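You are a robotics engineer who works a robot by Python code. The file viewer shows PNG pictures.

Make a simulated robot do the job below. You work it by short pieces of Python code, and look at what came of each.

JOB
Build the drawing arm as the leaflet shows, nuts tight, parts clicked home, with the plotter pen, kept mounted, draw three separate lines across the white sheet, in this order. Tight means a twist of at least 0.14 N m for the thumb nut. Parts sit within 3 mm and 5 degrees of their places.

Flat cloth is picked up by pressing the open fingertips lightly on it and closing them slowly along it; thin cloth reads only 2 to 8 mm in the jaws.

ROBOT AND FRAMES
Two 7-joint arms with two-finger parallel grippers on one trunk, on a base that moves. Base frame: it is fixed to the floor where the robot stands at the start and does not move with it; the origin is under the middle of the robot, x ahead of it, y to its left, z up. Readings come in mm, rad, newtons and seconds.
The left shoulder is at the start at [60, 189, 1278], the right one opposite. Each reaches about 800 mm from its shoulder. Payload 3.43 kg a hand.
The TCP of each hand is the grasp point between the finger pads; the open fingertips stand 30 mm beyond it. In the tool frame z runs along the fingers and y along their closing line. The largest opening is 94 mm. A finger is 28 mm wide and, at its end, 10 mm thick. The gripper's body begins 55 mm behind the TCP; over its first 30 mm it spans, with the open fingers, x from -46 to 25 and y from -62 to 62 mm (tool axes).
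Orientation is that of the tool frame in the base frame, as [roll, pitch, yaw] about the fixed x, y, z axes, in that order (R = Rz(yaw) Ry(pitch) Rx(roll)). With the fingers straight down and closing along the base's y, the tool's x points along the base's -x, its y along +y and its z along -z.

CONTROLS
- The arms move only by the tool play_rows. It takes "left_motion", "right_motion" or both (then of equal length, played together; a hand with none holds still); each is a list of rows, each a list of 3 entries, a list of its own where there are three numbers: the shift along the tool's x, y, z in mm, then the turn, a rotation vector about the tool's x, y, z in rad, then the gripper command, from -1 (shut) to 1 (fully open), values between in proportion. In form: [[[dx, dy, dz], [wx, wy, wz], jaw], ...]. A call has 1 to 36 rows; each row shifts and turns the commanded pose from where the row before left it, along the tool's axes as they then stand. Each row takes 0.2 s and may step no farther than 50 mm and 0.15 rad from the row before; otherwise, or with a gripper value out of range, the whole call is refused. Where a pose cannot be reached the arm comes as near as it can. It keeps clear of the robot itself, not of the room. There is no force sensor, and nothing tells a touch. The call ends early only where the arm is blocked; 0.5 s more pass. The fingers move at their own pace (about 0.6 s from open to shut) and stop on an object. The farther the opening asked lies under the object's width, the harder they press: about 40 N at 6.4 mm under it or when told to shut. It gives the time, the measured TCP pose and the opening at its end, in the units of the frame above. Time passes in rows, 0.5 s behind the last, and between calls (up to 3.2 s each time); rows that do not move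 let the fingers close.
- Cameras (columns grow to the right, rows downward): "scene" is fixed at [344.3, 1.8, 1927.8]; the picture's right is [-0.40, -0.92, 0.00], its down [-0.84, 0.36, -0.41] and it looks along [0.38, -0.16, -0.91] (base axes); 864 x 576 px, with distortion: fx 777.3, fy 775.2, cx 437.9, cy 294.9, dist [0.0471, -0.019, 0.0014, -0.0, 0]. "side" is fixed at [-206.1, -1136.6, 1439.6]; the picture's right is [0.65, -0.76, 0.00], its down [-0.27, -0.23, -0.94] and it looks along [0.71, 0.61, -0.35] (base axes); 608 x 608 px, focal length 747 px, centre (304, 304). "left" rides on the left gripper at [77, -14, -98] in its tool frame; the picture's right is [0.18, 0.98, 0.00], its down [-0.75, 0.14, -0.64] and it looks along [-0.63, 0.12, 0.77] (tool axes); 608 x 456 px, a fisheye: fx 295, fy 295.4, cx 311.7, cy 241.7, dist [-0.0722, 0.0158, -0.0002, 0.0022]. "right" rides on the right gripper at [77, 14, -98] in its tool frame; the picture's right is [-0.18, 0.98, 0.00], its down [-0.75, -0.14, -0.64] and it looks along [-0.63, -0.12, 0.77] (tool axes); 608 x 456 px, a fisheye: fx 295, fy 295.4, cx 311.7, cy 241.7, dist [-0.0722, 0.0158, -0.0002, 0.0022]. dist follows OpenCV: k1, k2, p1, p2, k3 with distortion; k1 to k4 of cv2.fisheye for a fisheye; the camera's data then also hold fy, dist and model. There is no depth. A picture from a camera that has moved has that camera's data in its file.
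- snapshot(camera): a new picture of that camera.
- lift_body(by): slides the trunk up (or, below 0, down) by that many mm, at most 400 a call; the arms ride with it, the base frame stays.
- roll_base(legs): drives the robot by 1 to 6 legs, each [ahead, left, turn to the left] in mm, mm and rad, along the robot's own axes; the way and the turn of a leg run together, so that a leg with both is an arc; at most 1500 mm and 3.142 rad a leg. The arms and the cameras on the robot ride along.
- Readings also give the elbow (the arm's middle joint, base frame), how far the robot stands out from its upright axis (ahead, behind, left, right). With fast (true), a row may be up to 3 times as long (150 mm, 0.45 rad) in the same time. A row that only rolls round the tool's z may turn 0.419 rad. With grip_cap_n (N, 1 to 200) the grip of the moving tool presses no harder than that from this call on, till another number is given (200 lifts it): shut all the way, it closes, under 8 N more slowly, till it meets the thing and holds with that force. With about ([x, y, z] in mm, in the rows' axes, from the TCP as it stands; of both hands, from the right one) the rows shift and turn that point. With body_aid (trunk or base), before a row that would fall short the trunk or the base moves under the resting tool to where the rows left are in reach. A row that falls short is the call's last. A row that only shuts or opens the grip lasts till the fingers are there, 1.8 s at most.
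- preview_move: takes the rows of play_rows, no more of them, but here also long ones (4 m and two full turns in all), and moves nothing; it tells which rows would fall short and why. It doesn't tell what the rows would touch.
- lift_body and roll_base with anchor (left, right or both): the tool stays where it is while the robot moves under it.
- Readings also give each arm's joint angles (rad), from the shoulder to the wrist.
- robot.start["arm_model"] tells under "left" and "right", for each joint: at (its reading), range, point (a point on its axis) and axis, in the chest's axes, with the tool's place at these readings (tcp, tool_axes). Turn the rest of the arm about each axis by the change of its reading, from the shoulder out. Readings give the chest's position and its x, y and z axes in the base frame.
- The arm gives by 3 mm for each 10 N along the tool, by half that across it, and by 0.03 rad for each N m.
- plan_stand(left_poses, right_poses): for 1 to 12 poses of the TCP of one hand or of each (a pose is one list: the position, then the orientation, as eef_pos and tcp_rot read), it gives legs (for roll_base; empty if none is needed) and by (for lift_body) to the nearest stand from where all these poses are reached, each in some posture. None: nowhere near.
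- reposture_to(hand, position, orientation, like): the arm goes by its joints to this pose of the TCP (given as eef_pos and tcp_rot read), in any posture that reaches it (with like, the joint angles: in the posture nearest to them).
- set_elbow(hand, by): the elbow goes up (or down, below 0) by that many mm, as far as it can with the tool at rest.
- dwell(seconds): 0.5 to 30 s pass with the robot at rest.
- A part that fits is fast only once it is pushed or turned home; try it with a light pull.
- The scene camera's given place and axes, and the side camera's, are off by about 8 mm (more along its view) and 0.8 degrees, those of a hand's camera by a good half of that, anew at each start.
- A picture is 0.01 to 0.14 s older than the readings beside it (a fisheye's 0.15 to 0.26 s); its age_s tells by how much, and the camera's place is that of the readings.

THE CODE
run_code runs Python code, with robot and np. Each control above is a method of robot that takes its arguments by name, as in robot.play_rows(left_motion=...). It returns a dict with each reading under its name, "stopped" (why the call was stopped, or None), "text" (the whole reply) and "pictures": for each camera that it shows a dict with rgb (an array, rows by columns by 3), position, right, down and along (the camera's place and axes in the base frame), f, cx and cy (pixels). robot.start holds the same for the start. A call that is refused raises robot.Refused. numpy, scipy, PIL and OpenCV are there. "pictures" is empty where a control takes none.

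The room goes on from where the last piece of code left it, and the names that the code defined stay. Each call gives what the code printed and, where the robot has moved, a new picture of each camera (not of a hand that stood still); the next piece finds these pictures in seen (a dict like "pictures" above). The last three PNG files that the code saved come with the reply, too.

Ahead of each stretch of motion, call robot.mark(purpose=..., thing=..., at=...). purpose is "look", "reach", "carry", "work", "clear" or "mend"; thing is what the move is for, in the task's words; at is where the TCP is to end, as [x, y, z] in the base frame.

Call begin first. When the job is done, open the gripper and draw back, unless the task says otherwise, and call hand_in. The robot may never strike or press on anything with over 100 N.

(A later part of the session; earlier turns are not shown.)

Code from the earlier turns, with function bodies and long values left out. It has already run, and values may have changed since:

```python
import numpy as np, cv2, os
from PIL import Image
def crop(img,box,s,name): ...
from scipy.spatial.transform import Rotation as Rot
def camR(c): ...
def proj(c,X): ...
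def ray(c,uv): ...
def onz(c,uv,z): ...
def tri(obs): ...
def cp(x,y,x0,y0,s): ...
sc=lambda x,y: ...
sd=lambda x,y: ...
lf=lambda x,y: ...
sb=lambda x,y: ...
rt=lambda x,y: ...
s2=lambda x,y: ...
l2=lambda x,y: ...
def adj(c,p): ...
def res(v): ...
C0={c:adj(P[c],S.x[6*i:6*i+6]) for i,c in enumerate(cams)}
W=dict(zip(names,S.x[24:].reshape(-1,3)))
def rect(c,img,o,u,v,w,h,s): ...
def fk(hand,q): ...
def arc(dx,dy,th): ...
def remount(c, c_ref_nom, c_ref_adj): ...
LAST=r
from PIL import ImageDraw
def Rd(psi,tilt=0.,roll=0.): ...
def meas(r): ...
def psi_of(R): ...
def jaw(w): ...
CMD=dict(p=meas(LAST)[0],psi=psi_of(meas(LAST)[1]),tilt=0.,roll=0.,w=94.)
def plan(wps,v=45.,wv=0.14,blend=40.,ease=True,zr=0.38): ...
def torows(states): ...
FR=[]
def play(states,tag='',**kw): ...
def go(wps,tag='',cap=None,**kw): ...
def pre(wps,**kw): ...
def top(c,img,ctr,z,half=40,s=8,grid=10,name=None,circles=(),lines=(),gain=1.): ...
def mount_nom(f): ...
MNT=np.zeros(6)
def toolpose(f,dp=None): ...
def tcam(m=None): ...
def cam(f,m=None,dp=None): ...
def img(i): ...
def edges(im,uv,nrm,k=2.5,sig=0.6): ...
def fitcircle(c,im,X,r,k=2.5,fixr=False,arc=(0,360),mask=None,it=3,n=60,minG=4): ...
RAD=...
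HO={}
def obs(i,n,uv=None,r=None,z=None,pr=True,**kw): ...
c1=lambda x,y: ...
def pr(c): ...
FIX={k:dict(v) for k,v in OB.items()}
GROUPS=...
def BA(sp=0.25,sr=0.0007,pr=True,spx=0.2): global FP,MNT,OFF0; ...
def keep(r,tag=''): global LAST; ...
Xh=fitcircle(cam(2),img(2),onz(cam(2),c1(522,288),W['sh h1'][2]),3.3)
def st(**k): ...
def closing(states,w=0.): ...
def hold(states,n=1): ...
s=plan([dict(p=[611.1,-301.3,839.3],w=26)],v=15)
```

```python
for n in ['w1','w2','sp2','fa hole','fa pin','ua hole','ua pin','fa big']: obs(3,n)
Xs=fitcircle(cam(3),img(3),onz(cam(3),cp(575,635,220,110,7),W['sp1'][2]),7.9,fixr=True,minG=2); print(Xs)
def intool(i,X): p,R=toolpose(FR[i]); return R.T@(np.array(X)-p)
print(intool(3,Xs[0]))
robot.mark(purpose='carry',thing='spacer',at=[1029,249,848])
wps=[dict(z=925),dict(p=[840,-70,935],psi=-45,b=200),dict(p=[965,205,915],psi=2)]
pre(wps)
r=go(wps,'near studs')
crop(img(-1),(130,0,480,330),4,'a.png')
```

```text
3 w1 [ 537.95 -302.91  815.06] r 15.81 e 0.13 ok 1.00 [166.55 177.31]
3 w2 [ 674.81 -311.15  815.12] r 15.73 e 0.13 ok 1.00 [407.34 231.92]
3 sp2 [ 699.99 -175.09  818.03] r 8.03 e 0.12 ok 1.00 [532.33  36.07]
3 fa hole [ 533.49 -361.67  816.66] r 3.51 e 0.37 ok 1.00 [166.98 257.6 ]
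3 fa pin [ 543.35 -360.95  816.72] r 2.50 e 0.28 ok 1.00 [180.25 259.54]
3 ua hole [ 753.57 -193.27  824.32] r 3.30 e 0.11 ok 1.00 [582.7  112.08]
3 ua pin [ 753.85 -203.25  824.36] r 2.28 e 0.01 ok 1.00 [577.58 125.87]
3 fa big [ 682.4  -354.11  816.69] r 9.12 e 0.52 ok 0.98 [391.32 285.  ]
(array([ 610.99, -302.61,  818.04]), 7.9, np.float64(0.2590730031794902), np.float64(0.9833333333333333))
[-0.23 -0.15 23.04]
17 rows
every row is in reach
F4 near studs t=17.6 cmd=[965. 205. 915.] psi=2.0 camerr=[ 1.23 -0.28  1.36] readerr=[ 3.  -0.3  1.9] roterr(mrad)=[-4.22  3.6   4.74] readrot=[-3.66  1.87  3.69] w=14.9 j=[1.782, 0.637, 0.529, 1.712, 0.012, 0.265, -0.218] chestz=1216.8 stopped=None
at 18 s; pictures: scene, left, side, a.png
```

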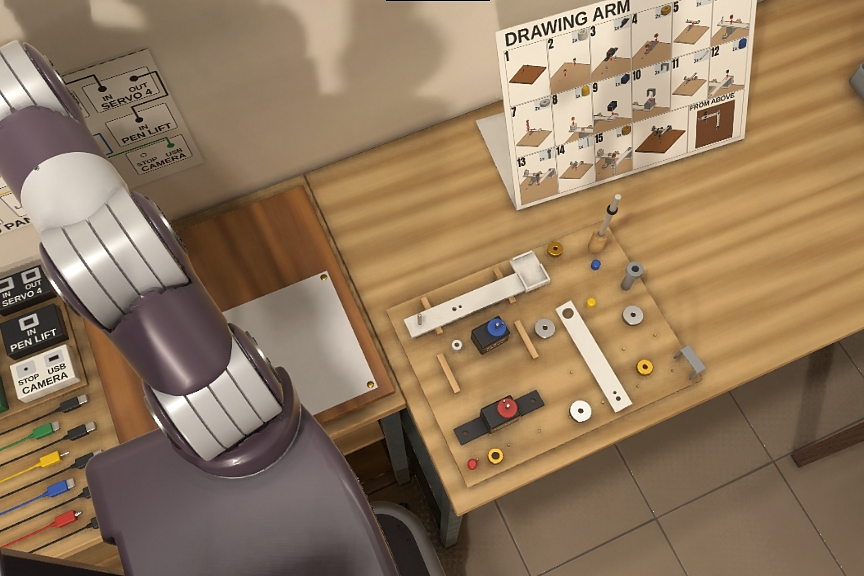

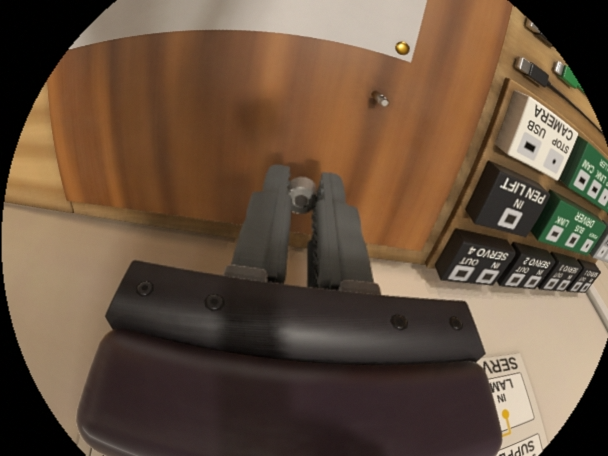

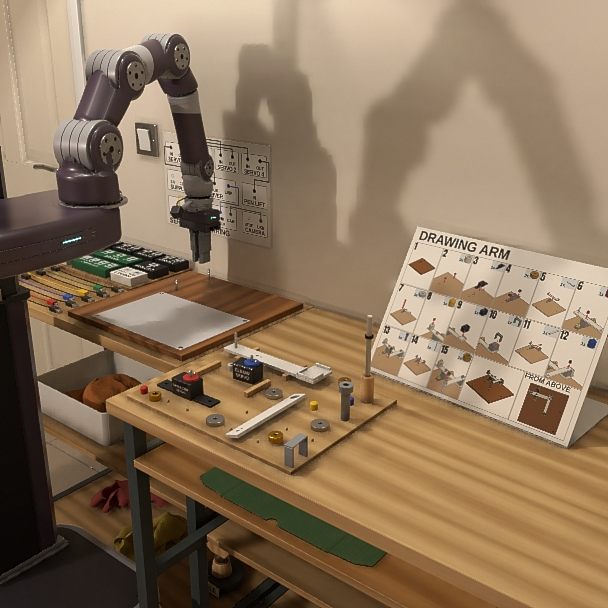

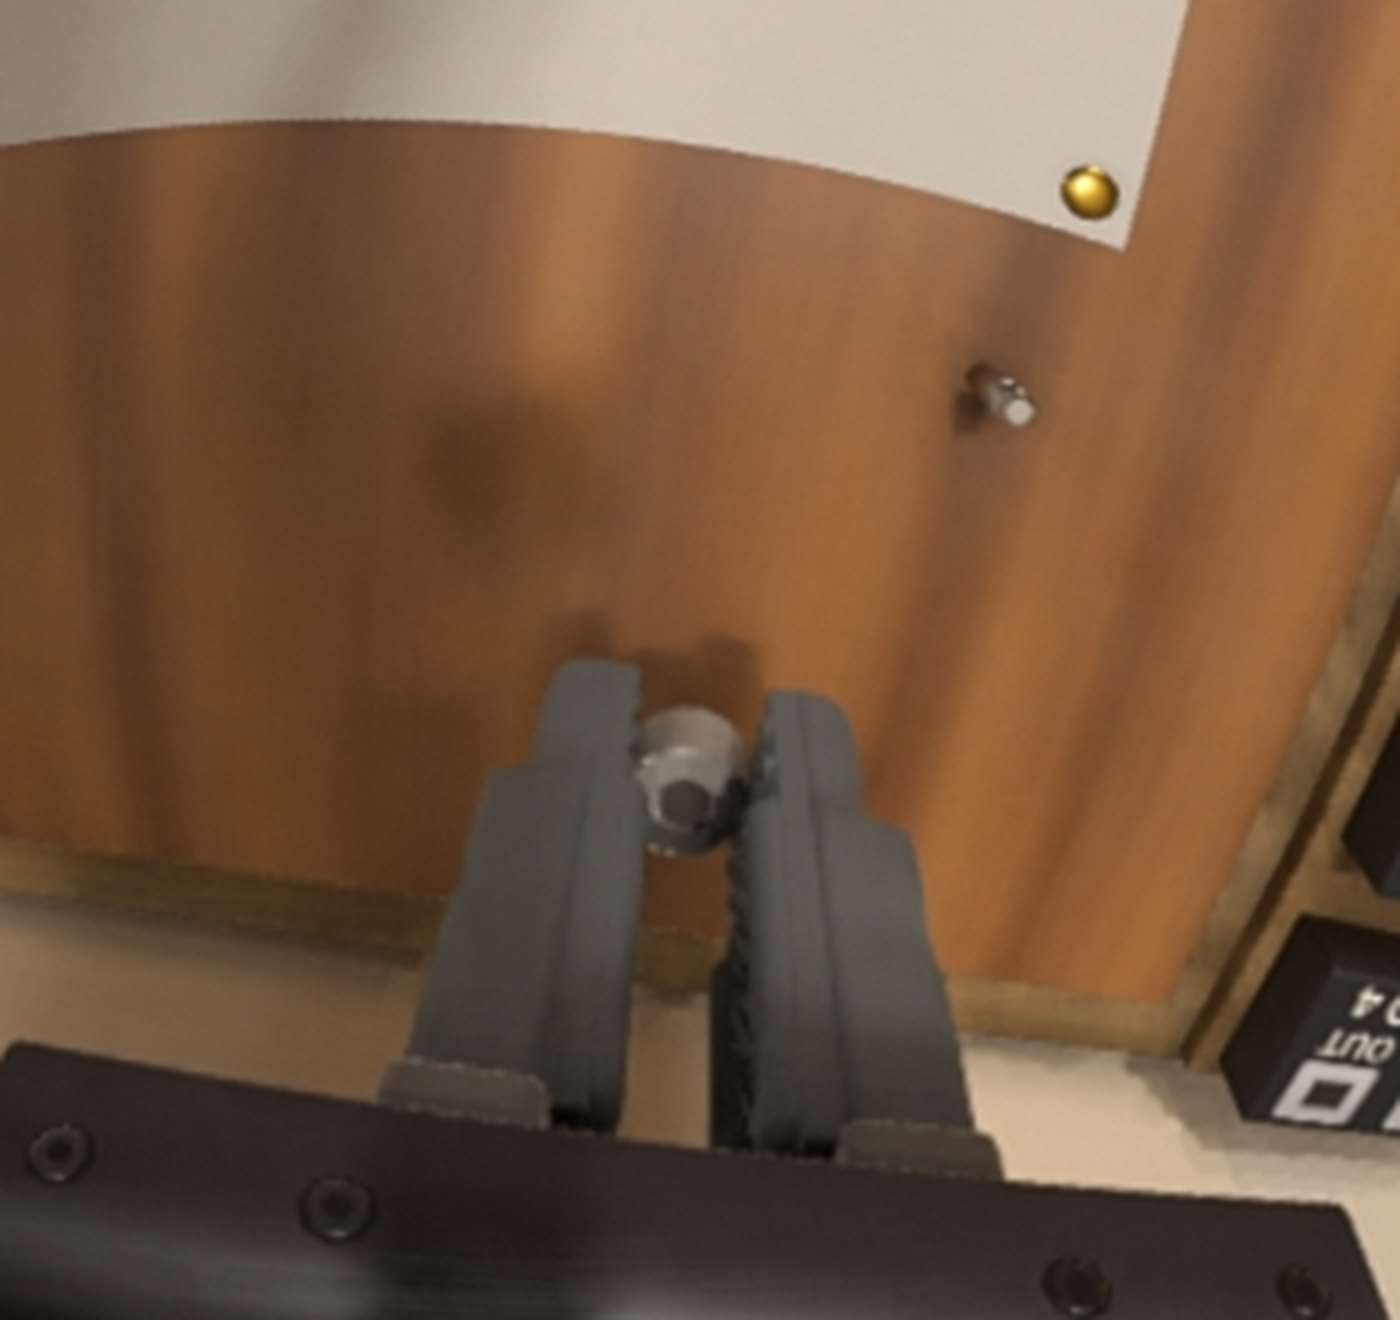

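```python
RAD.update({'studN top':2.,'studF top':2.,'pin3':5.,'pin2':5.})
obs(4,'studN top',c1(1018,410),k=1.5); obs(4,'pin3',c1(1090,192))
BA(sp=.4)
for n in ['studN top','studN b','studF top','pin3','sp1']: print(n,W[n])
for uv in [(133,260),(470,301)]:
    d=ray(tcam(),uv); o=tcam()['position']; print(o+d*(25-o[0])/d[0], o+d*(-55-o[2])/d[2])
for uv in [c1(20,890),c1(400,960),c1(1180,1060),c1(1000,1040)]: print('wall',onz(cam(4),uv,796))
def ton(uv,z): return onz(tcam(),uv,z)
def tcirc(i,uv,z,r,**kw): return fitcircle(tcam(),img(i),ton(uv,z),r,**kw)
print(tcirc(4,c1(686,802),23,3.3),tcirc(4,c1(690,800),23,7.9,fixr=True))
```

```text
4 studN top [916.04 245.32 838.36] r 2.05 e 0.12 ok 1.00 [384.3  102.52]
4 pin3 [874.59 252.91 813.53] r 5.29 e 0.11 ok 1.00 [401.97  47.83]
cost 63.61247476354805 mount [ 0.48  3.95 -3.4 ] [-7.73 -0.62 -0.1 ] finger [13.92  0.98] off0 [-1.25  0.17 -0.98] [-1.27  2.75 -0.59]
 F 0 [ 0.66 -0.07  0.89] [-0.24 -0.56 -0.03] rms 0.18 []
 F 1 [-0.49 -0.23  0.02] [0.04 0.21 0.37] rms 0.10 []
 F 2 [ 0.29  0.25 -0.47] [ 0.51 -0.16 -0.38] rms 0.10 []
 F 3 [-0.43  0.08 -0.11] [-0.45  0.4   0.15] rms 0.07 []
 F 4 [ 0.06 -0.03  0.06] [ 0.    0.02 -0.  ] rms 0.04 []
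fingers [-0.36 -0.01  0.2  -0.84  0.31  0.12 -0.38  0.39  0.25  0.43 -0.02 -0.4 ]
studN top [916.04 244.97 839.05]
studN b [916.05 244.98 812.58]
studF top [1028.    249.02  838.32]
pin3 [874.61 252.71 813.47]
sp1 [ 611.28 -301.53  818.18]
[ 25.   -46.55 -55.3 ] [ 24.66 -46.78 -55.  ]
[ 25.    47.79 -55.4 ] [ 24.55  48.29 -55.  ]
wall [1085.66   40.94  796.  ]
wall [1085.94  153.17  796.  ]
wall [1075.36  366.04  796.  ]
wall [1078.81  310.12  796.  ]
(array([-0.06, -0.23, 23.  ]), np.float64(3.2621357792168855), np.float64(0.1463359402065683), np.float64(0.9833333333333333)) (array([-0.06, -0.15, 23.  ]), 7.9, np.float64(0.26541708823582266), np.float64(0.8))
at 18 s; pictures: none, as the robot has not moved
```

```python
robot.mark(purpose='carry',thing='spacer',at=[916,245,848])
r=go([dict(p=[915,245.2,898])],'over studN',v=30)
crop(img(-1),(220,80,400,260),7,'a.png')
```

```text
F5 over studN t=18.8 cmd=[915.  245.2 898. ] psi=2.0 camerr=[ 0.42 -0.32  0.94] readerr=[ 0.  -1.5  2.6] roterr(mrad)=[-4.97  0.98  2.61] readrot=[-3.59 -0.13  3.69] w=14.9 j=[1.939, 0.607, 0.607, 1.796, 0.023, 0.131, -0.387] chestz=1216.8 stopped=None
at 19 s; pictures: scene, left, side, a.png
```

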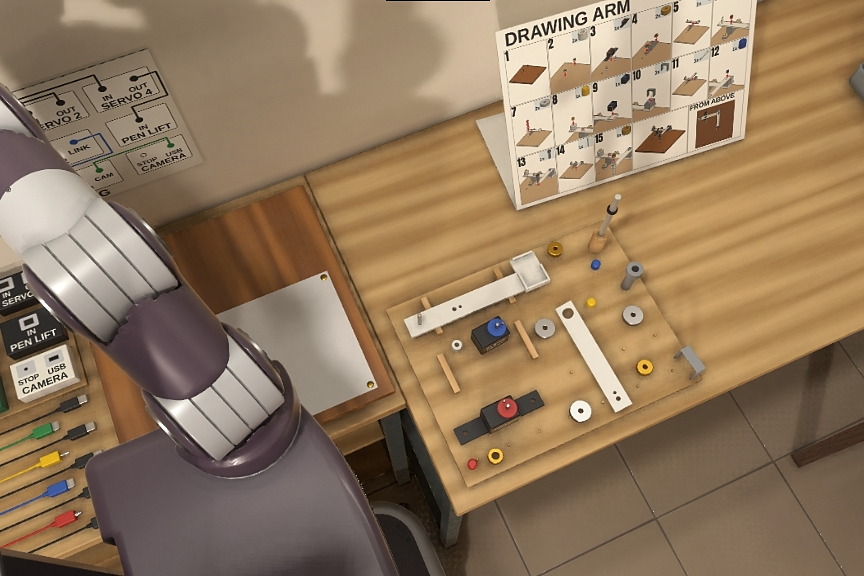

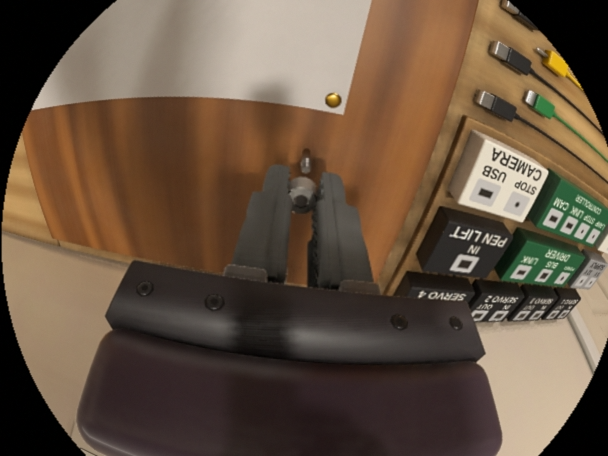

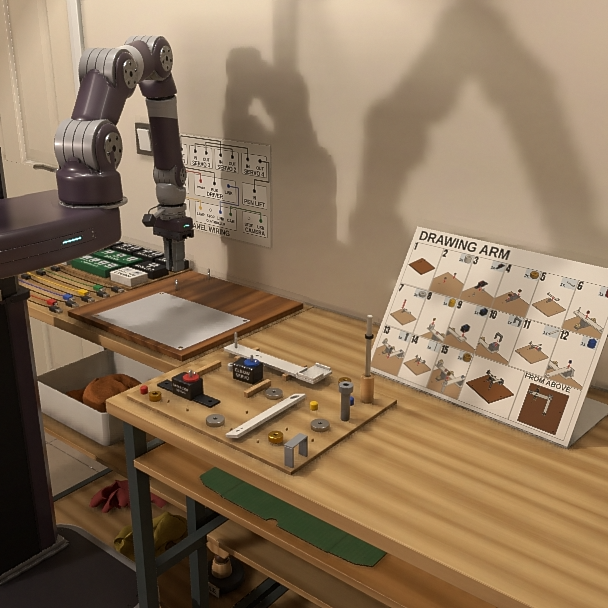

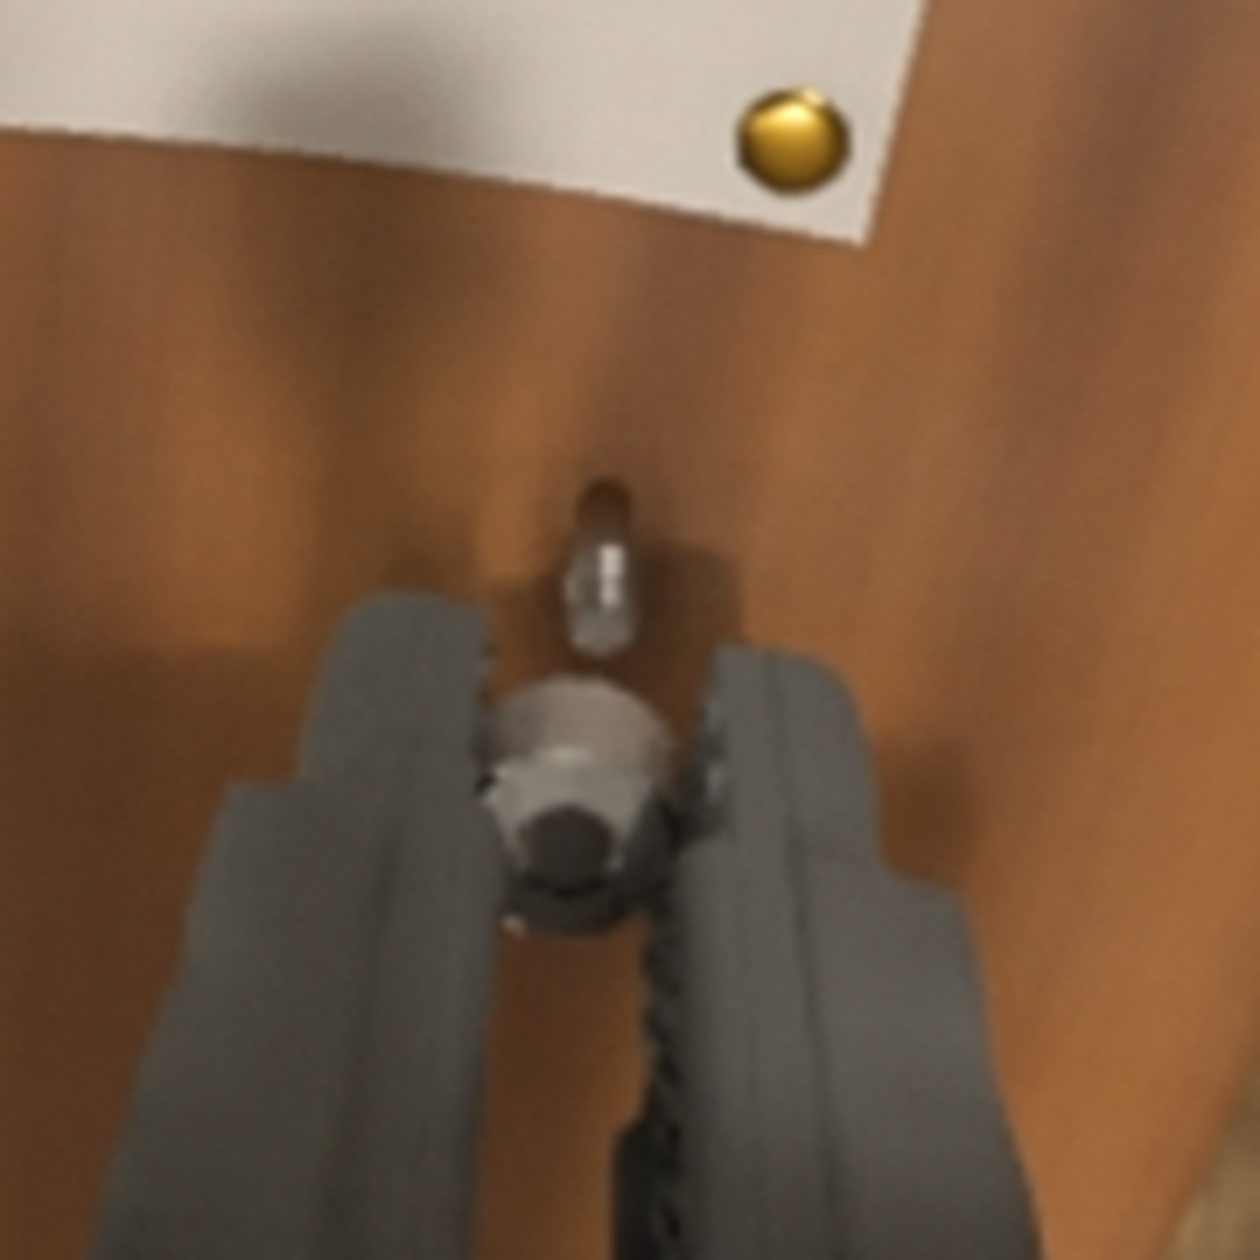

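```python
def circ(X,r,n=48):
    A=np.linspace(0,2*np.pi,n+1); return np.array(X,float)+r*np.c_[np.cos(A),np.sin(A),0*A]
def view(i,ctr=None,half=60,s=10,wl=(),tl=(),name='a.png',gain=1.,gamma=1.,c=None,im=None):
    c=cam(i) if c is None else c; im=img(i) if im is None else im
    ctr=(303,190) if ctr is None else (proj(c,ctr)[0] if len(ctr)==3 else ctr)
    hx,hy=(half,half) if np.isscalar(half) else half
    x0,y0=int(ctr[0]-hx),int(ctr[1]-hy)
    a=np.clip(255*(im/255.*gain)**gamma,0,255).astype(np.uint8)
    I=Image.fromarray(a).crop((x0,y0,x0+2*hx,y0+2*hy)).resize((2*hx*s,2*hy*s),Image.LANCZOS); d=ImageDraw.Draw(I)
    for Ls,cc,col in ((wl,c,(0,255,0)),(tl,tcam(),(0,255,255))):
        for L in Ls:
            uv=(proj(cc,L)-[x0,y0]+.5)*s-.5
            if len(uv)==1: d.ellipse([*(uv[0]-2),*(uv[0]+2)],fill=col)
            else: d.line([tuple(q) for q in uv],fill=col)
    if name: I.save(name)
    global vp; vp=lambda x,y:cp(x,y,x0,y0,s)
    print('view origin',x0,y0,'scale',s)
    return I
obs(5,'studN top',cp(601,631,220,80,7),k=1.2,fixr=True); obs(5,'pin3')
BA(sp=.4,pr=False)
print(W['studN top'],W['pin3'],intool(5,W['studN top']),FR[5]['dp'])
t=W['studN top']
view(5,half=50,s=10,ctr=(303,175),wl=[circ(t,2),circ(t-[0,0,2],3),circ([t[0],t[1],W['studN b'][2]],3)],tl=[circ([-.06,-.2,23],8),circ([-.06,-.2,35],8),circ([-.06,-.2,23],3.3)],gamma=.7)
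```

```text
5 studN top [916.37 246.24 839.05] r 2.00 e 0.24 ok 0.98 [304.86 169.96]
5 pin3 [875.12 254.18 813.47] r 4.36 e 0.24 ok 1.00 [331.59 100.76]
[916.26 245.48 838.88] [874.85 253.32 813.36] [-1.15  1.65 60.03] [-0.19 -0.79 -0.02 -0.    0.    0.  ]
view origin 253 125 scale 10
at 19 s; pictures: a.png
```

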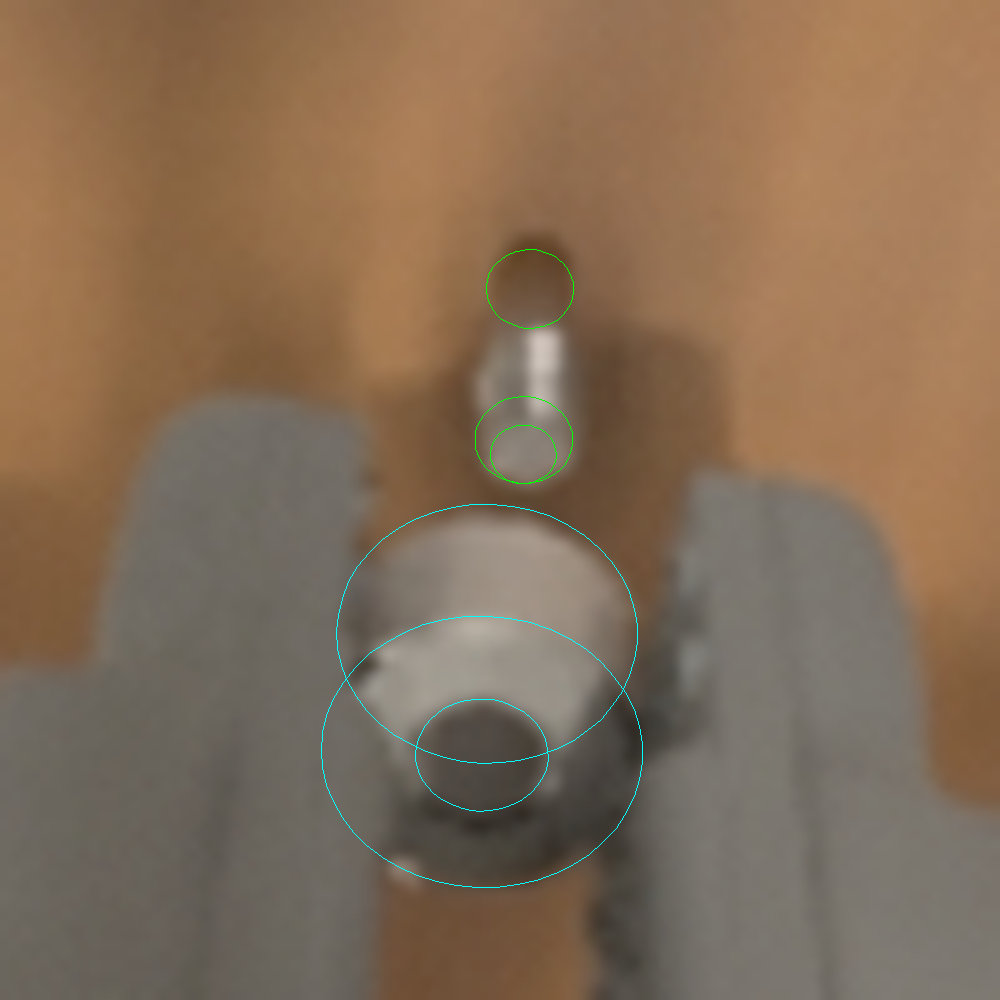

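```python
obs(5,'pin3',cp(793,141,220,80,7),r=5.3,fixr=True,k=1.5)
HO[4,'sheetFL']=np.array(c1(1126,251)); HO[5,'sheetFL']=np.array(cp(866,245,220,80,7)); W['sheetFL']=onz(cam(5),HO[5,'sheetFL'],812.5)
FIX['sheetFL']=dict(scene=sb(370,694)); GROUPS[2].append('sheetFL')
BA(sp=.4)
for n in ['studN top','studN b','studF top','pin3','sheetFL','sp1']: print(n,W[n])
def toworld(i,x): p,R=toolpose(FR[i]); return p+R@np.array(x,float)
print(W['studN top']-toworld(5,[-.06,-.2,35]))
print(tri([(cam(4),HO[4,'studN top']),(cam(5),HO[5,'studN top'])]),tri([(cam(4),HO[4,'sheetFL']),(cam(5),HO[5,'sheetFL'])]))
```

```text
5 pin3 [874.1  253.96 813.36] r 5.30 e 0.13 ok 1.00 [332.78  99.85]
cost 70.16433963685753 mount [ 0.49  3.9  -3.46] [-7.82 -0.49 -0.48] finger [13.92  1.  ] off0 [-1.55  0.3  -0.71] [-1.1   2.64 -0.58]
 F 0 [ 0.49 -0.09  0.95] [-0.26 -0.53 -0.03] rms 0.18 []
 F 1 [-0.49 -0.21  0.06] [0.04 0.22 0.39] rms 0.10 []
 F 2 [ 0.29  0.28 -0.48] [ 0.52 -0.16 -0.36] rms 0.10 []
 F 3 [-0.43  0.12 -0.15] [-0.44  0.4   0.17] rms 0.07 []
 F 4 [0.01 0.45 0.18] [ 0.14  0.08 -0.12] rms 0.18 []
 F 5 [ 0.08 -1.02 -0.13] [-0.14 -0.05  0.09] rms 0.10 []
fingers [-0.32 -0.03  0.21 -0.87  0.3   0.15 -0.4   0.41  0.26  0.43  0.01 -0.38]
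studN top [915.82 245.15 840.16]
studN b [915.83 245.17 812.92]
studF top [1028.03  249.79  838.64]
pin3 [874.4  253.57 813.32]
sheetFL [882.79 262.91 812.89]
sp1 [ 611.28 -301.52  818.1 ]
[  0.28   1.66 -23.66]
(array([915.72, 245.08, 840.45]), [array([-0., -0.]), array([0., 0.])]) (array([882.79, 262.94, 812.86]), [array([-0., -0.]), array([0., 0.])])
at 19 s; pictures: none, as the robot has not moved
```

```python
p=CMD['p']+[.5,1.65,0]
r=go([dict(p=p+[0,0,-14]),dict(p=p+[0,0,-32])],'sp1 on tip',v=8,blend=3)
view(-1,half=50,s=10,ctr=(303,185),tl=[circ([-.06,-.2,23],8),circ([-.06,-.2,23],3.3)],gamma=.7)
```

```text
F6 sp1 on tip t=20.3 cmd=[915.5  246.85 866.  ] psi=2.0 camerr=[ 0.53 -1.89  2.25] readerr=[ 0.4  -1.25  1.8 ] roterr(mrad)=[-5.89  1.95  2.14] readrot=[-4.66  1.83  3.69] w=14.8 j=[1.944, 0.707, 0.63, 1.721, 0.044, 0.086, -0.414] chestz=1216.8 stopped=None
view origin 253 135 scale 10
at 20 s; pictures: scene, left, side, a.png
```

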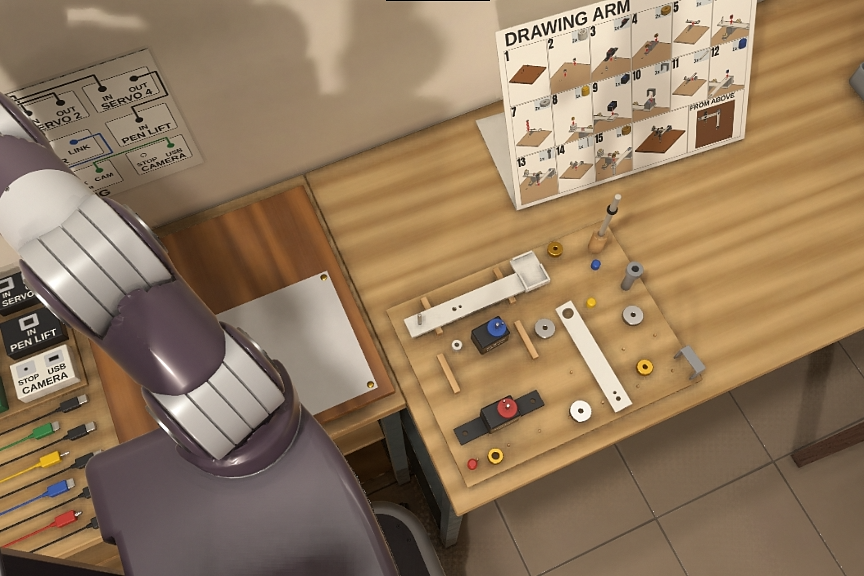

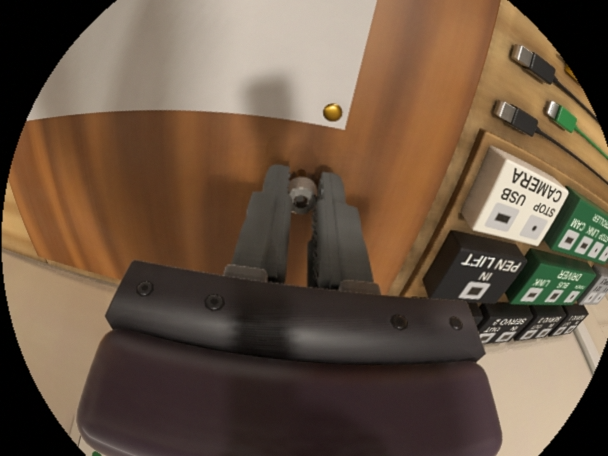

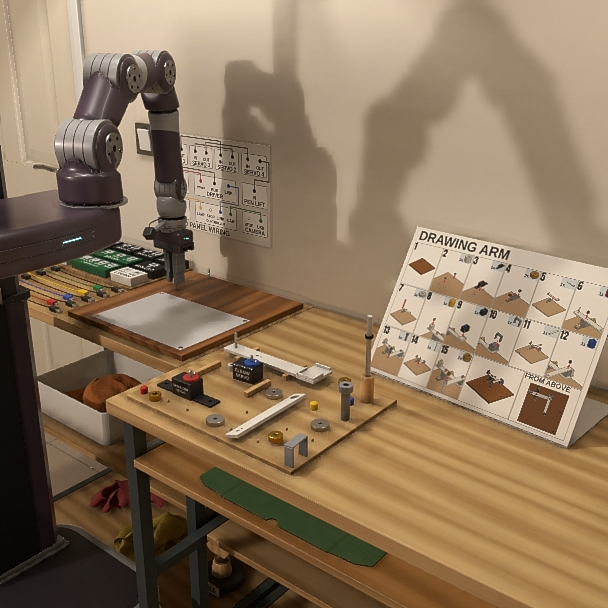

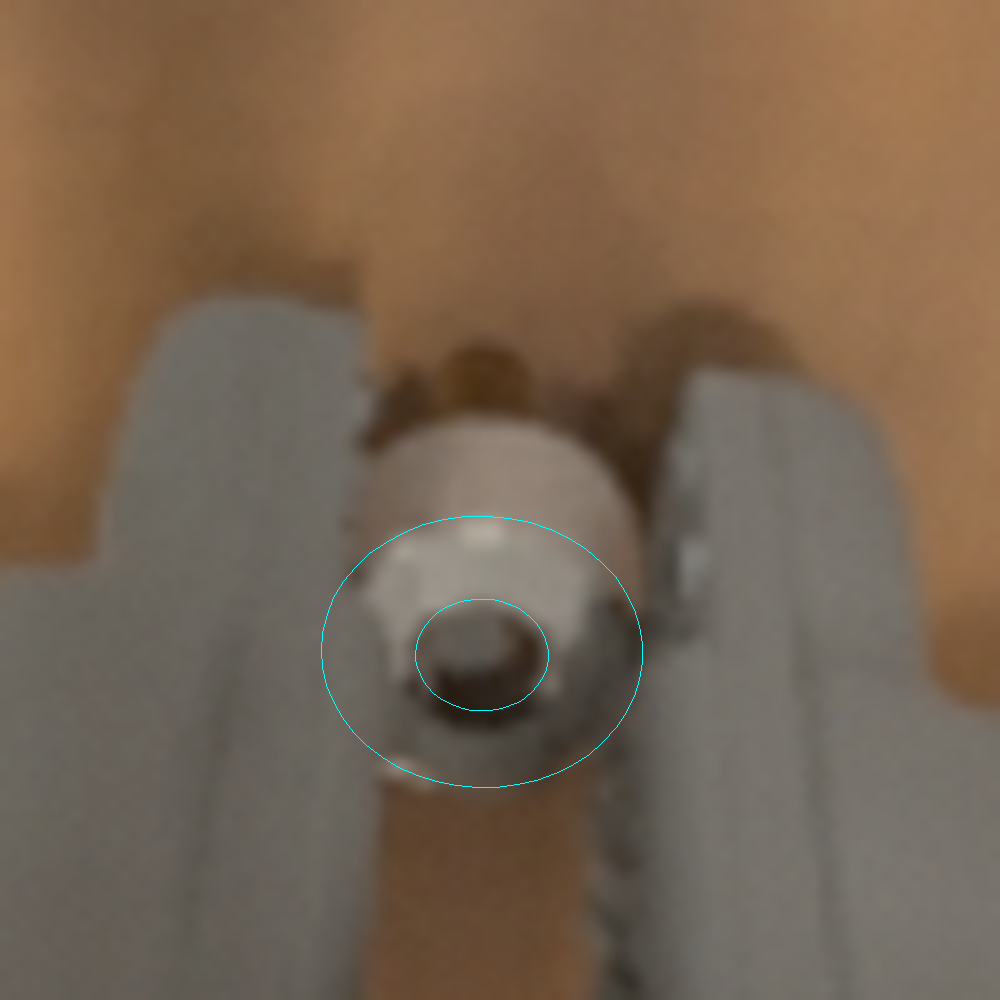

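```python
def at(G,psi,tilt=0.,g=(0,0,26),roll=0.,**k):
    return dict(p=np.array(G,float)-Rd(psi,tilt,roll)@np.array(g,float),psi=psi,tilt=tilt,roll=roll,**k)
s=plan([dict(z=845.8)],v=8)
r=play(closing(hold(s),27),'sp1 down')
view(-1,half=50,s=10,ctr=(303,185),gamma=.7,name='a.png')
robot.mark(purpose='reach',thing='spacer',at=[699,-170,838])
wps=[dict(z=915),dict(p=[830,-10,935],psi=-40,tilt=6,b=150),at([699,-175.3,885],-88,12,b=25),at([699,-175.3,838],-88,12)]
pre(wps)
r=go(wps,'above sp2')
view(-1,half=(150,130),s=4,ctr=(303,140),name='b.png')
```

```text
F7 sp1 down t=22.3 cmd=[915.5  246.85 845.8 ] psi=2.0 camerr=[ 0.19 -1.52  1.44] readerr=[0.5  0.65 1.6 ] roterr(mrad)=[-4.1   1.16  3.44] readrot=[-3.66  1.87  3.69] w=26.4 j=[1.944, 0.768, 0.644, 1.672, 0.052, 0.059, -0.422] chestz=1216.7 stopped=None
view origin 253 135 scale 10
16 rows
every row is in reach
F8 above sp2 t=26.7 cmd=[ 698.81 -169.9   863.43] psi=-88.0 camerr=[-1.26 -0.34  0.34] readerr=[-0.71 -1.5   0.77] roterr(mrad)=[ 2.63 -0.4  -0.01] readrot=[ 0.46 -0.56  1.42] w=26.4 j=[0.274, 0.016, 1.681, 1.185, 0.764, 0.08, -1.031] chestz=1213.1 stopped=None
view origin 153 10 scale 4
at 27 s; pictures: scene, left, side, a.png, b.png
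```

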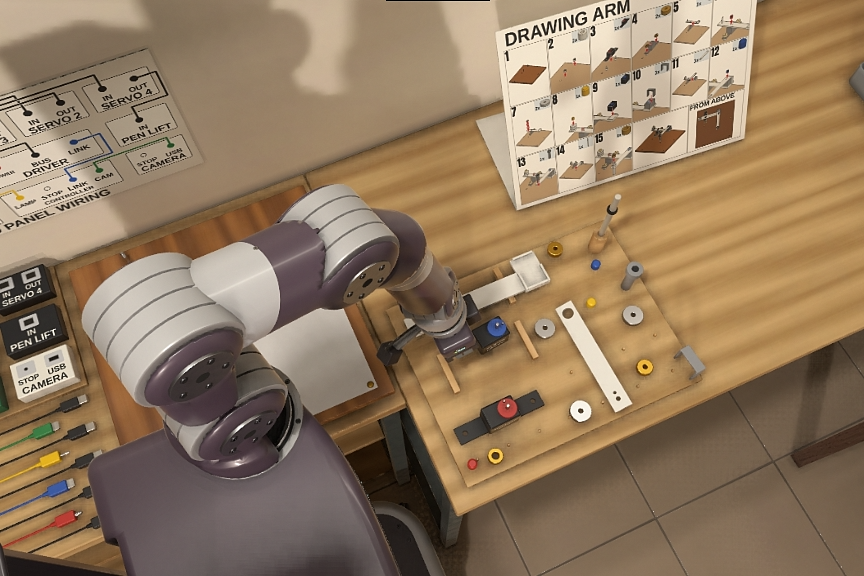

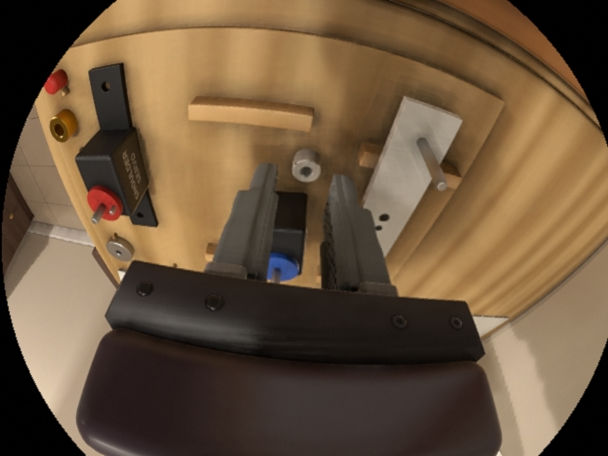

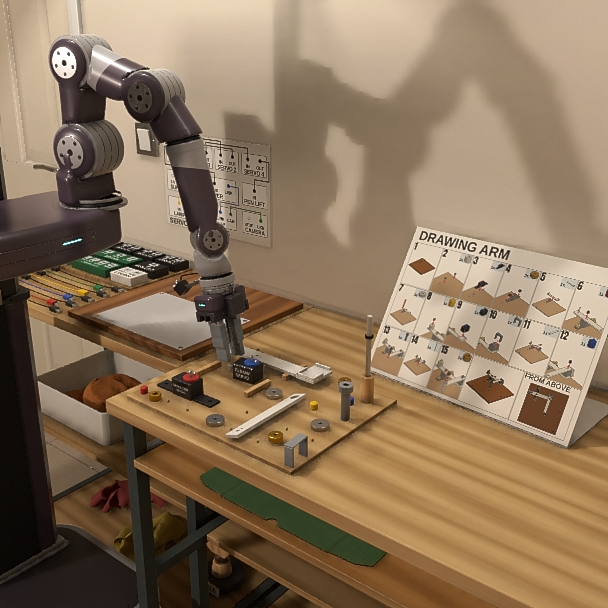

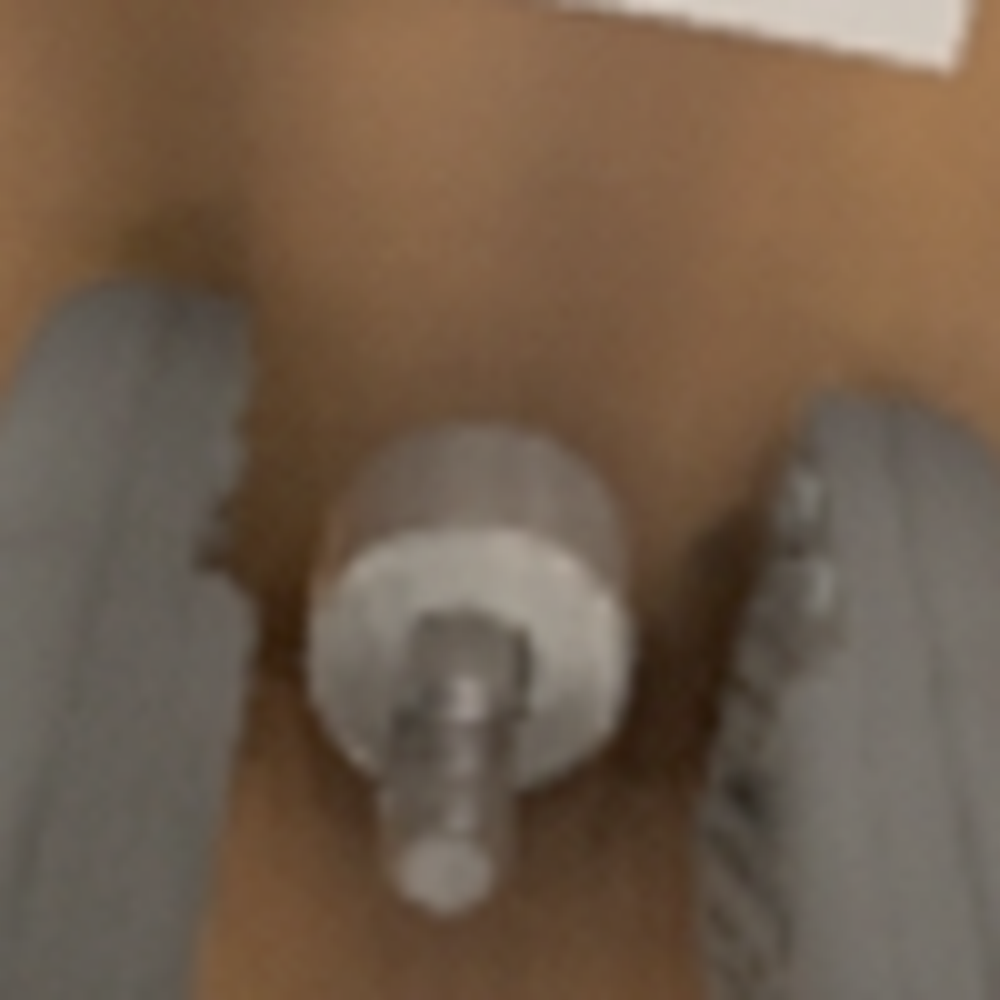

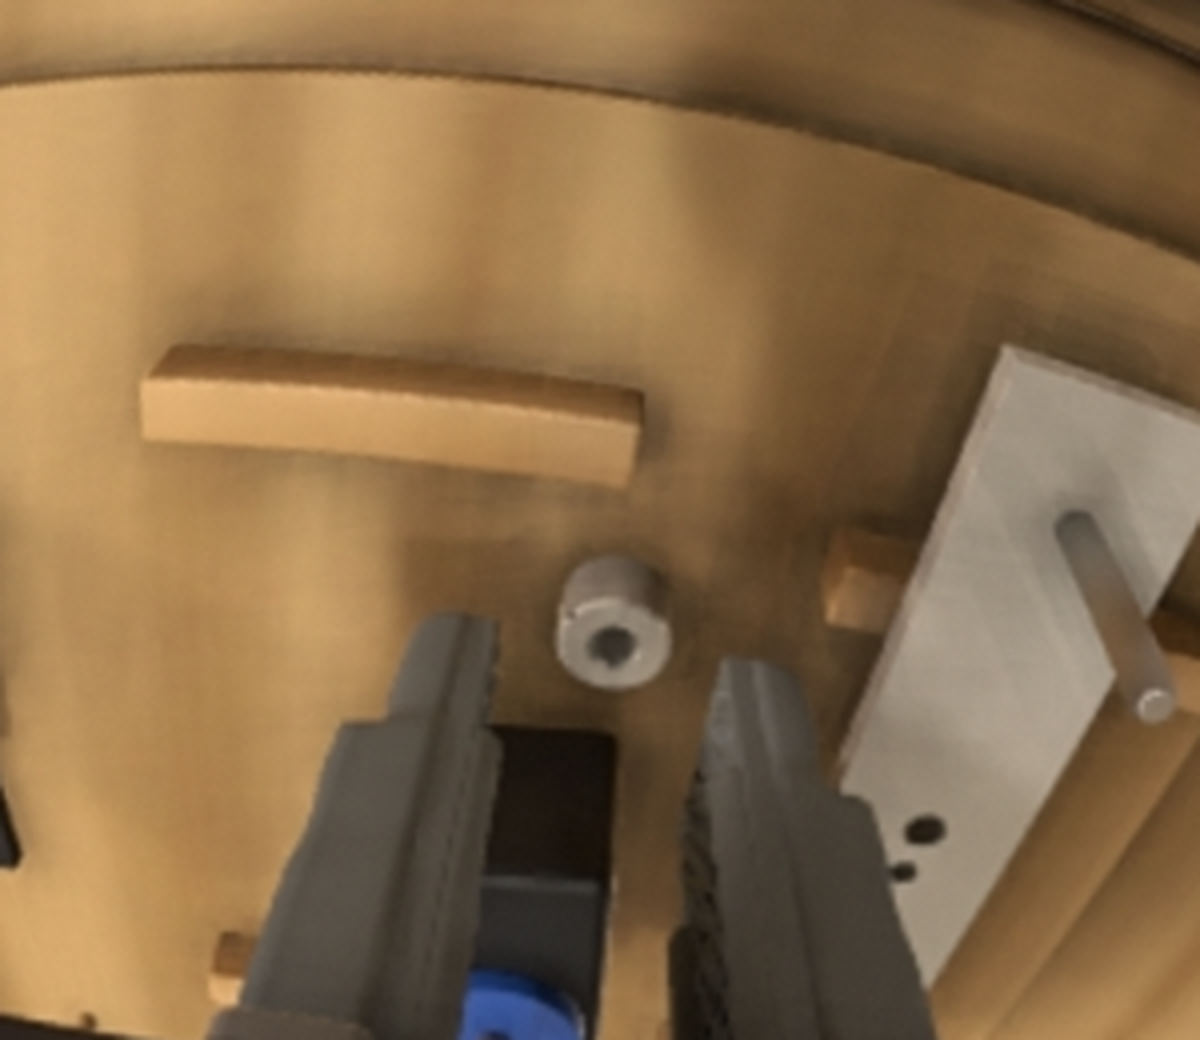

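```python
obs(8,'sp2',vp(614,643)); obs(8,'ua hole',vp(924,829)); obs(8,'ua pin',vp(902,872)); RAD['post']=2.
obs(8,'post',vp(1153,704),k=1.2)
obs(8,'w1',(119,248)); obs(8,'collar',(60,128))
for i in (6,7): 
    obs(i,'pin3',r=5.3,fixr=True,k=2.5)
obs(7,'studN top',cp(443,874,253,135,10),k=1.2)
BA(sp=.5)
for n in ['studN top','studN b','studF top','pin3','sp2','post','ua hole']: print(n,W[n])
print(intool(8,W['sp2']), W['sp2']-toworld(8,[0,0,26]))
```

```text
8 sp2 [ 698.84 -173.97  818.12] r 7.96 e 0.12 ok 1.00 [305.79 170.54]
8 ua hole [ 751.98 -192.06  824.53] r 3.23 e 0.10 ok 1.00 [383.79 217.29]
8 ua pin [ 752.38 -201.99  824.57] r 2.19 e 0.24 ok 1.00 [378.42 227.62]
8 post [ 750.51 -134.78  857.98] r 2.24 e 0.12 ok 1.00 [441.49 186.06]
8 w1 [ 542.9  -293.66  815.03] r 15.68 e 0.38 ok 0.82 [120.23 247.62]
8 collar [ 525.18 -159.63  818.83] r 10.09 e 0.11 ok 1.00 [ 58.2  130.24]
6 pin3 [876.05 252.58 813.32] r 5.30 e 0.09 ok 1.00 [332.23 112.07]
7 pin3 [875.5  252.51 813.32] r 5.30 e 0.09 ok 1.00 [334.39 122.  ]
7 studN top [917.8  244.19 840.16] r 2.05 e 0.06 ok 1.00 [297.09 221.95]
cost 98.1892136041599 mount [ 0.34  4.3  -2.87] [-5.95 -1.62  0.57] finger [13.88  0.86] off0 [-1.51  0.05 -0.82] [ 0.71  3.27 -0.99]
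 F 0 [0.78 0.18 1.34] [-0.07 -0.52  0.01] rms 0.16 []
 F 1 [-0.25 -0.2  -0.  ] [0.07 0.12 0.51] rms 0.11 []
 F 2 [ 0.45  0.24 -0.57] [ 0.61 -0.38 -0.38] rms 0.11 []
 F 3 [-0.29  0.08 -0.23] [-0.27  0.06  0.03] rms 0.07 []
 F 4 [0.28 0.07 0.1 ] [ 0.02 -0.   -0.04] rms 0.08 []
 F 5 [ 0.62 -1.73  0.16] [-0.13 -0.05  0.11] rms 0.13 []
 F 6 [-0.98  0.21 -0.08] [ 0.02  0.04 -0.01] rms 0.03 []
 F 7 [-0.27  0.31 -0.72] [ 0.06 -0.01 -0.08] rms 0.07 []
 F 8 [-0.19 -0.41  0.72] [-0.38  1.07 -0.09] rms 0.95 [('w1', [-0.6, 3.1])]
fingers [-0.48 -0.04  0.14 -0.89  0.4   0.15 -0.29  0.45  0.3   0.43 -0.19 -0.43]
studN top [916.26 244.38 840.97]
studN b [916.27 244.4  813.15]
studF top [1028.64  248.95  838.86]
pin3 [875.24 252.79 813.28]
sp2 [ 699.09 -175.62  817.5 ]
post [ 750.69 -135.84  857.77]
ua hole [ 752.17 -193.7   823.89]
[ 4.74  1.58 47.01] [  1.55   0.37 -21.54]
at 27 s; pictures: none, as the robot has not moved
```

```python
del HO[8,'w1']; BA(sp=.6,pr=False)
d=W['sp2']-[0,0,3.3]-toworld(8,[0,0,26]); print(d,MNT)
s=plan([dict(p=CMD['p']+d)],v=12)
r=play(closing(hold(s)),'grip sp2')
view(-1,half=50,s=10,ctr=(303,190),gamma=.7,name='a.png')
for n in ['ua hole','ua pin']: obs(len(FR)-1,n)
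obs(len(FR)-1,'post',k=2)
```

```text
[  1.29   0.87 -24.25] [ 0.18  4.12 -3.17 -0.01  0.    0.  ]
F9 grip sp2 t=29.0 cmd=[ 700.1  -169.03  839.18] psi=-88.0 camerr=[-0.31 -1.65  0.23] readerr=[ 1.8  -0.27  2.12] roterr(mrad)=[ 4.3  -0.77  1.08] readrot=[ 3.49 -1.44  1.63] w=15.2 j=[0.281, 0.141, 1.676, 1.112, 1.319, 0.056, -1.593] chestz=1213.1 stopped=None
view origin 253 140 scale 10
9 ua hole [ 751.85 -192.75  824.07] r 3.27 e 0.12 ok 1.00 [385.29 248.15]
9 ua pin [ 752.1  -202.52  824.12] r 2.21 e 0.11 ok 1.00 [379.05 258.03]
9 post [ 749.86 -135.35  858.1 ] r 2.28 e 0.12 ok 1.00 [452.9  229.18]
at 29 s; pictures: scene, left, side, a.png
```

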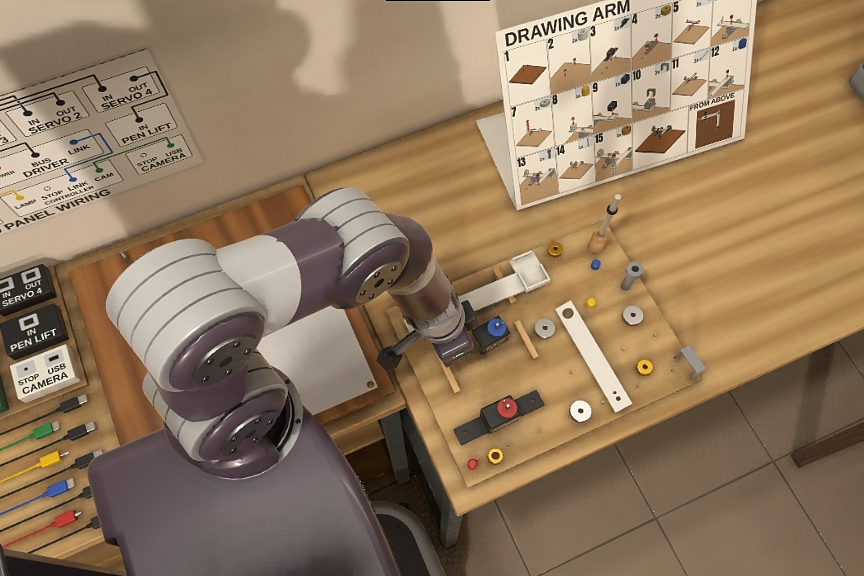

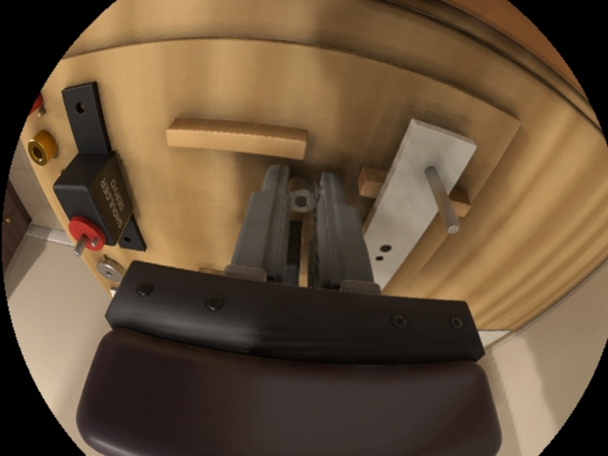

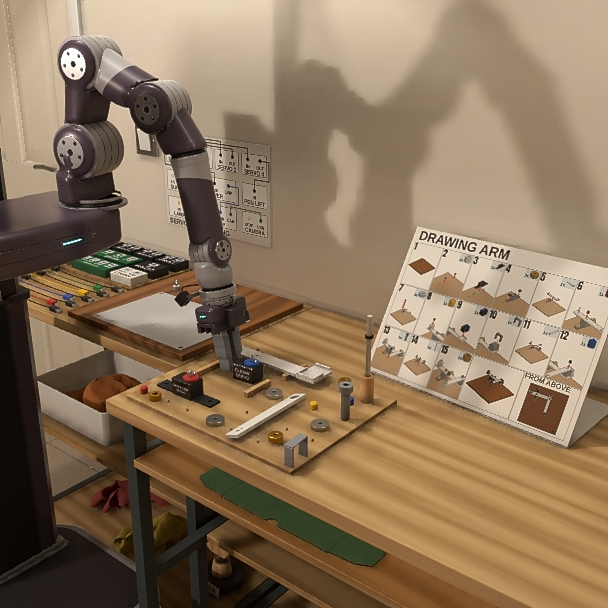

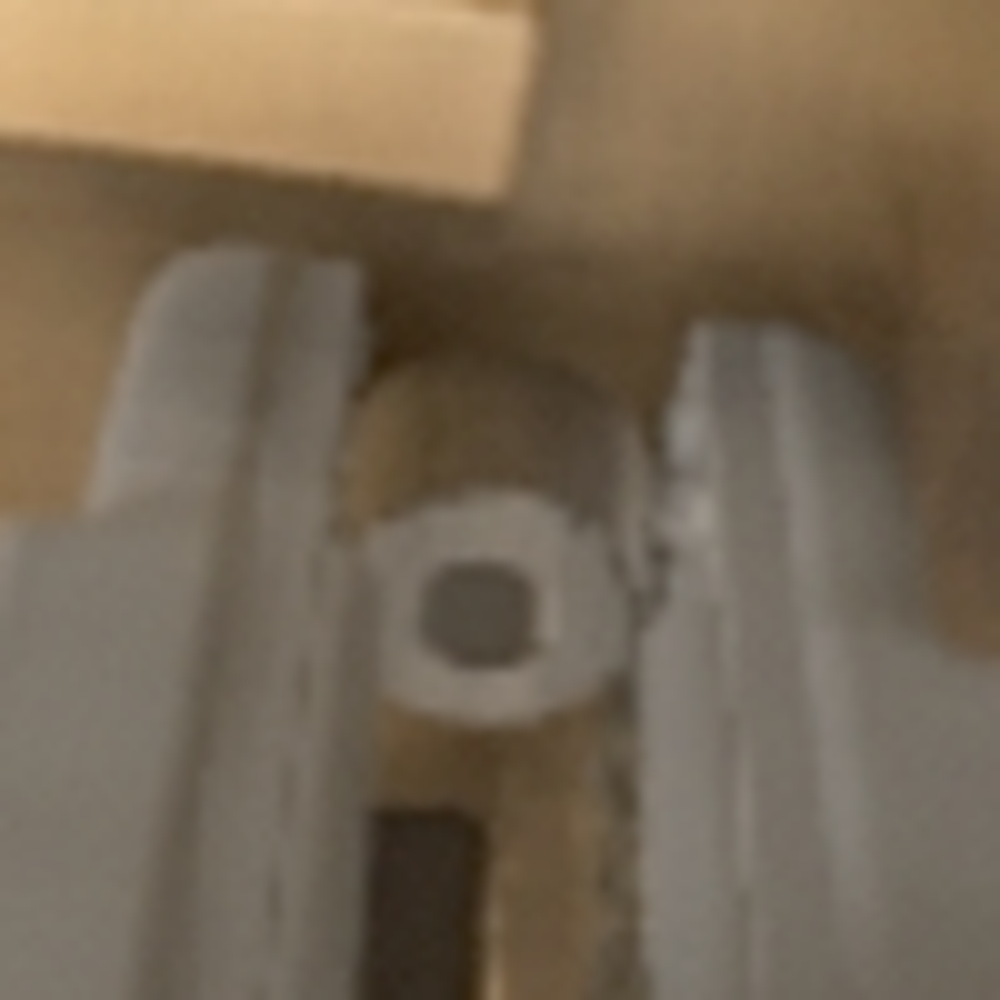

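```python
BA(sp=.6,pr=False)
Xs=fitcircle(cam(9),img(9),onz(cam(9),vp(481,614),W['sp2'][2]),3.25,minG=2); print(Xs,W['sp2'])
gtop=intool(9,Xs[0]); gbot=intool(9,Xs[0]-[0,0,12]); print(gtop,gbot)
robot.mark(purpose='carry',thing='spacer',at=[1021,249,847])
wps=[dict(z=915),dict(p=[900,0,935],psi=-40,b=150),at([1028.5,249.5,895],2,12,g=gbot,b=25),at([1028.5,249.5,858],2,12,g=gbot)]
pre(wps)
r=go(wps,'over studF')
view(-1,half=50,s=10,ctr=(303,175),gamma=.7,name='a.png')
```

```text
(array([ 699.97, -175.89,  817.6 ]), np.float64(3.573870674727667), np.float64(0.3730406965651153), np.float64(1.0)) [ 699.09 -175.26  817.6 ]
[-0.77 -0.04 23.  ] [ 1.68 -0.06 34.75]
16 rows
every row is in reach
F10 over studF t=33.2 cmd=[1022.92  249.36  892.33] psi=2.0 camerr=[ 1.65 -0.81  1.06] readerr=[ 3.38 -1.56  2.37] roterr(mrad)=[-0.66  3.24 -4.44] readrot=[ 0.5   2.46 -3.19] w=15.2 j=[1.876, 1.004, 0.031, 1.871, 1.045, 0.072, -1.347] chestz=1214.8 stopped=None
view origin 253 125 scale 10
at 33 s; pictures: scene, left, side, a.png
```

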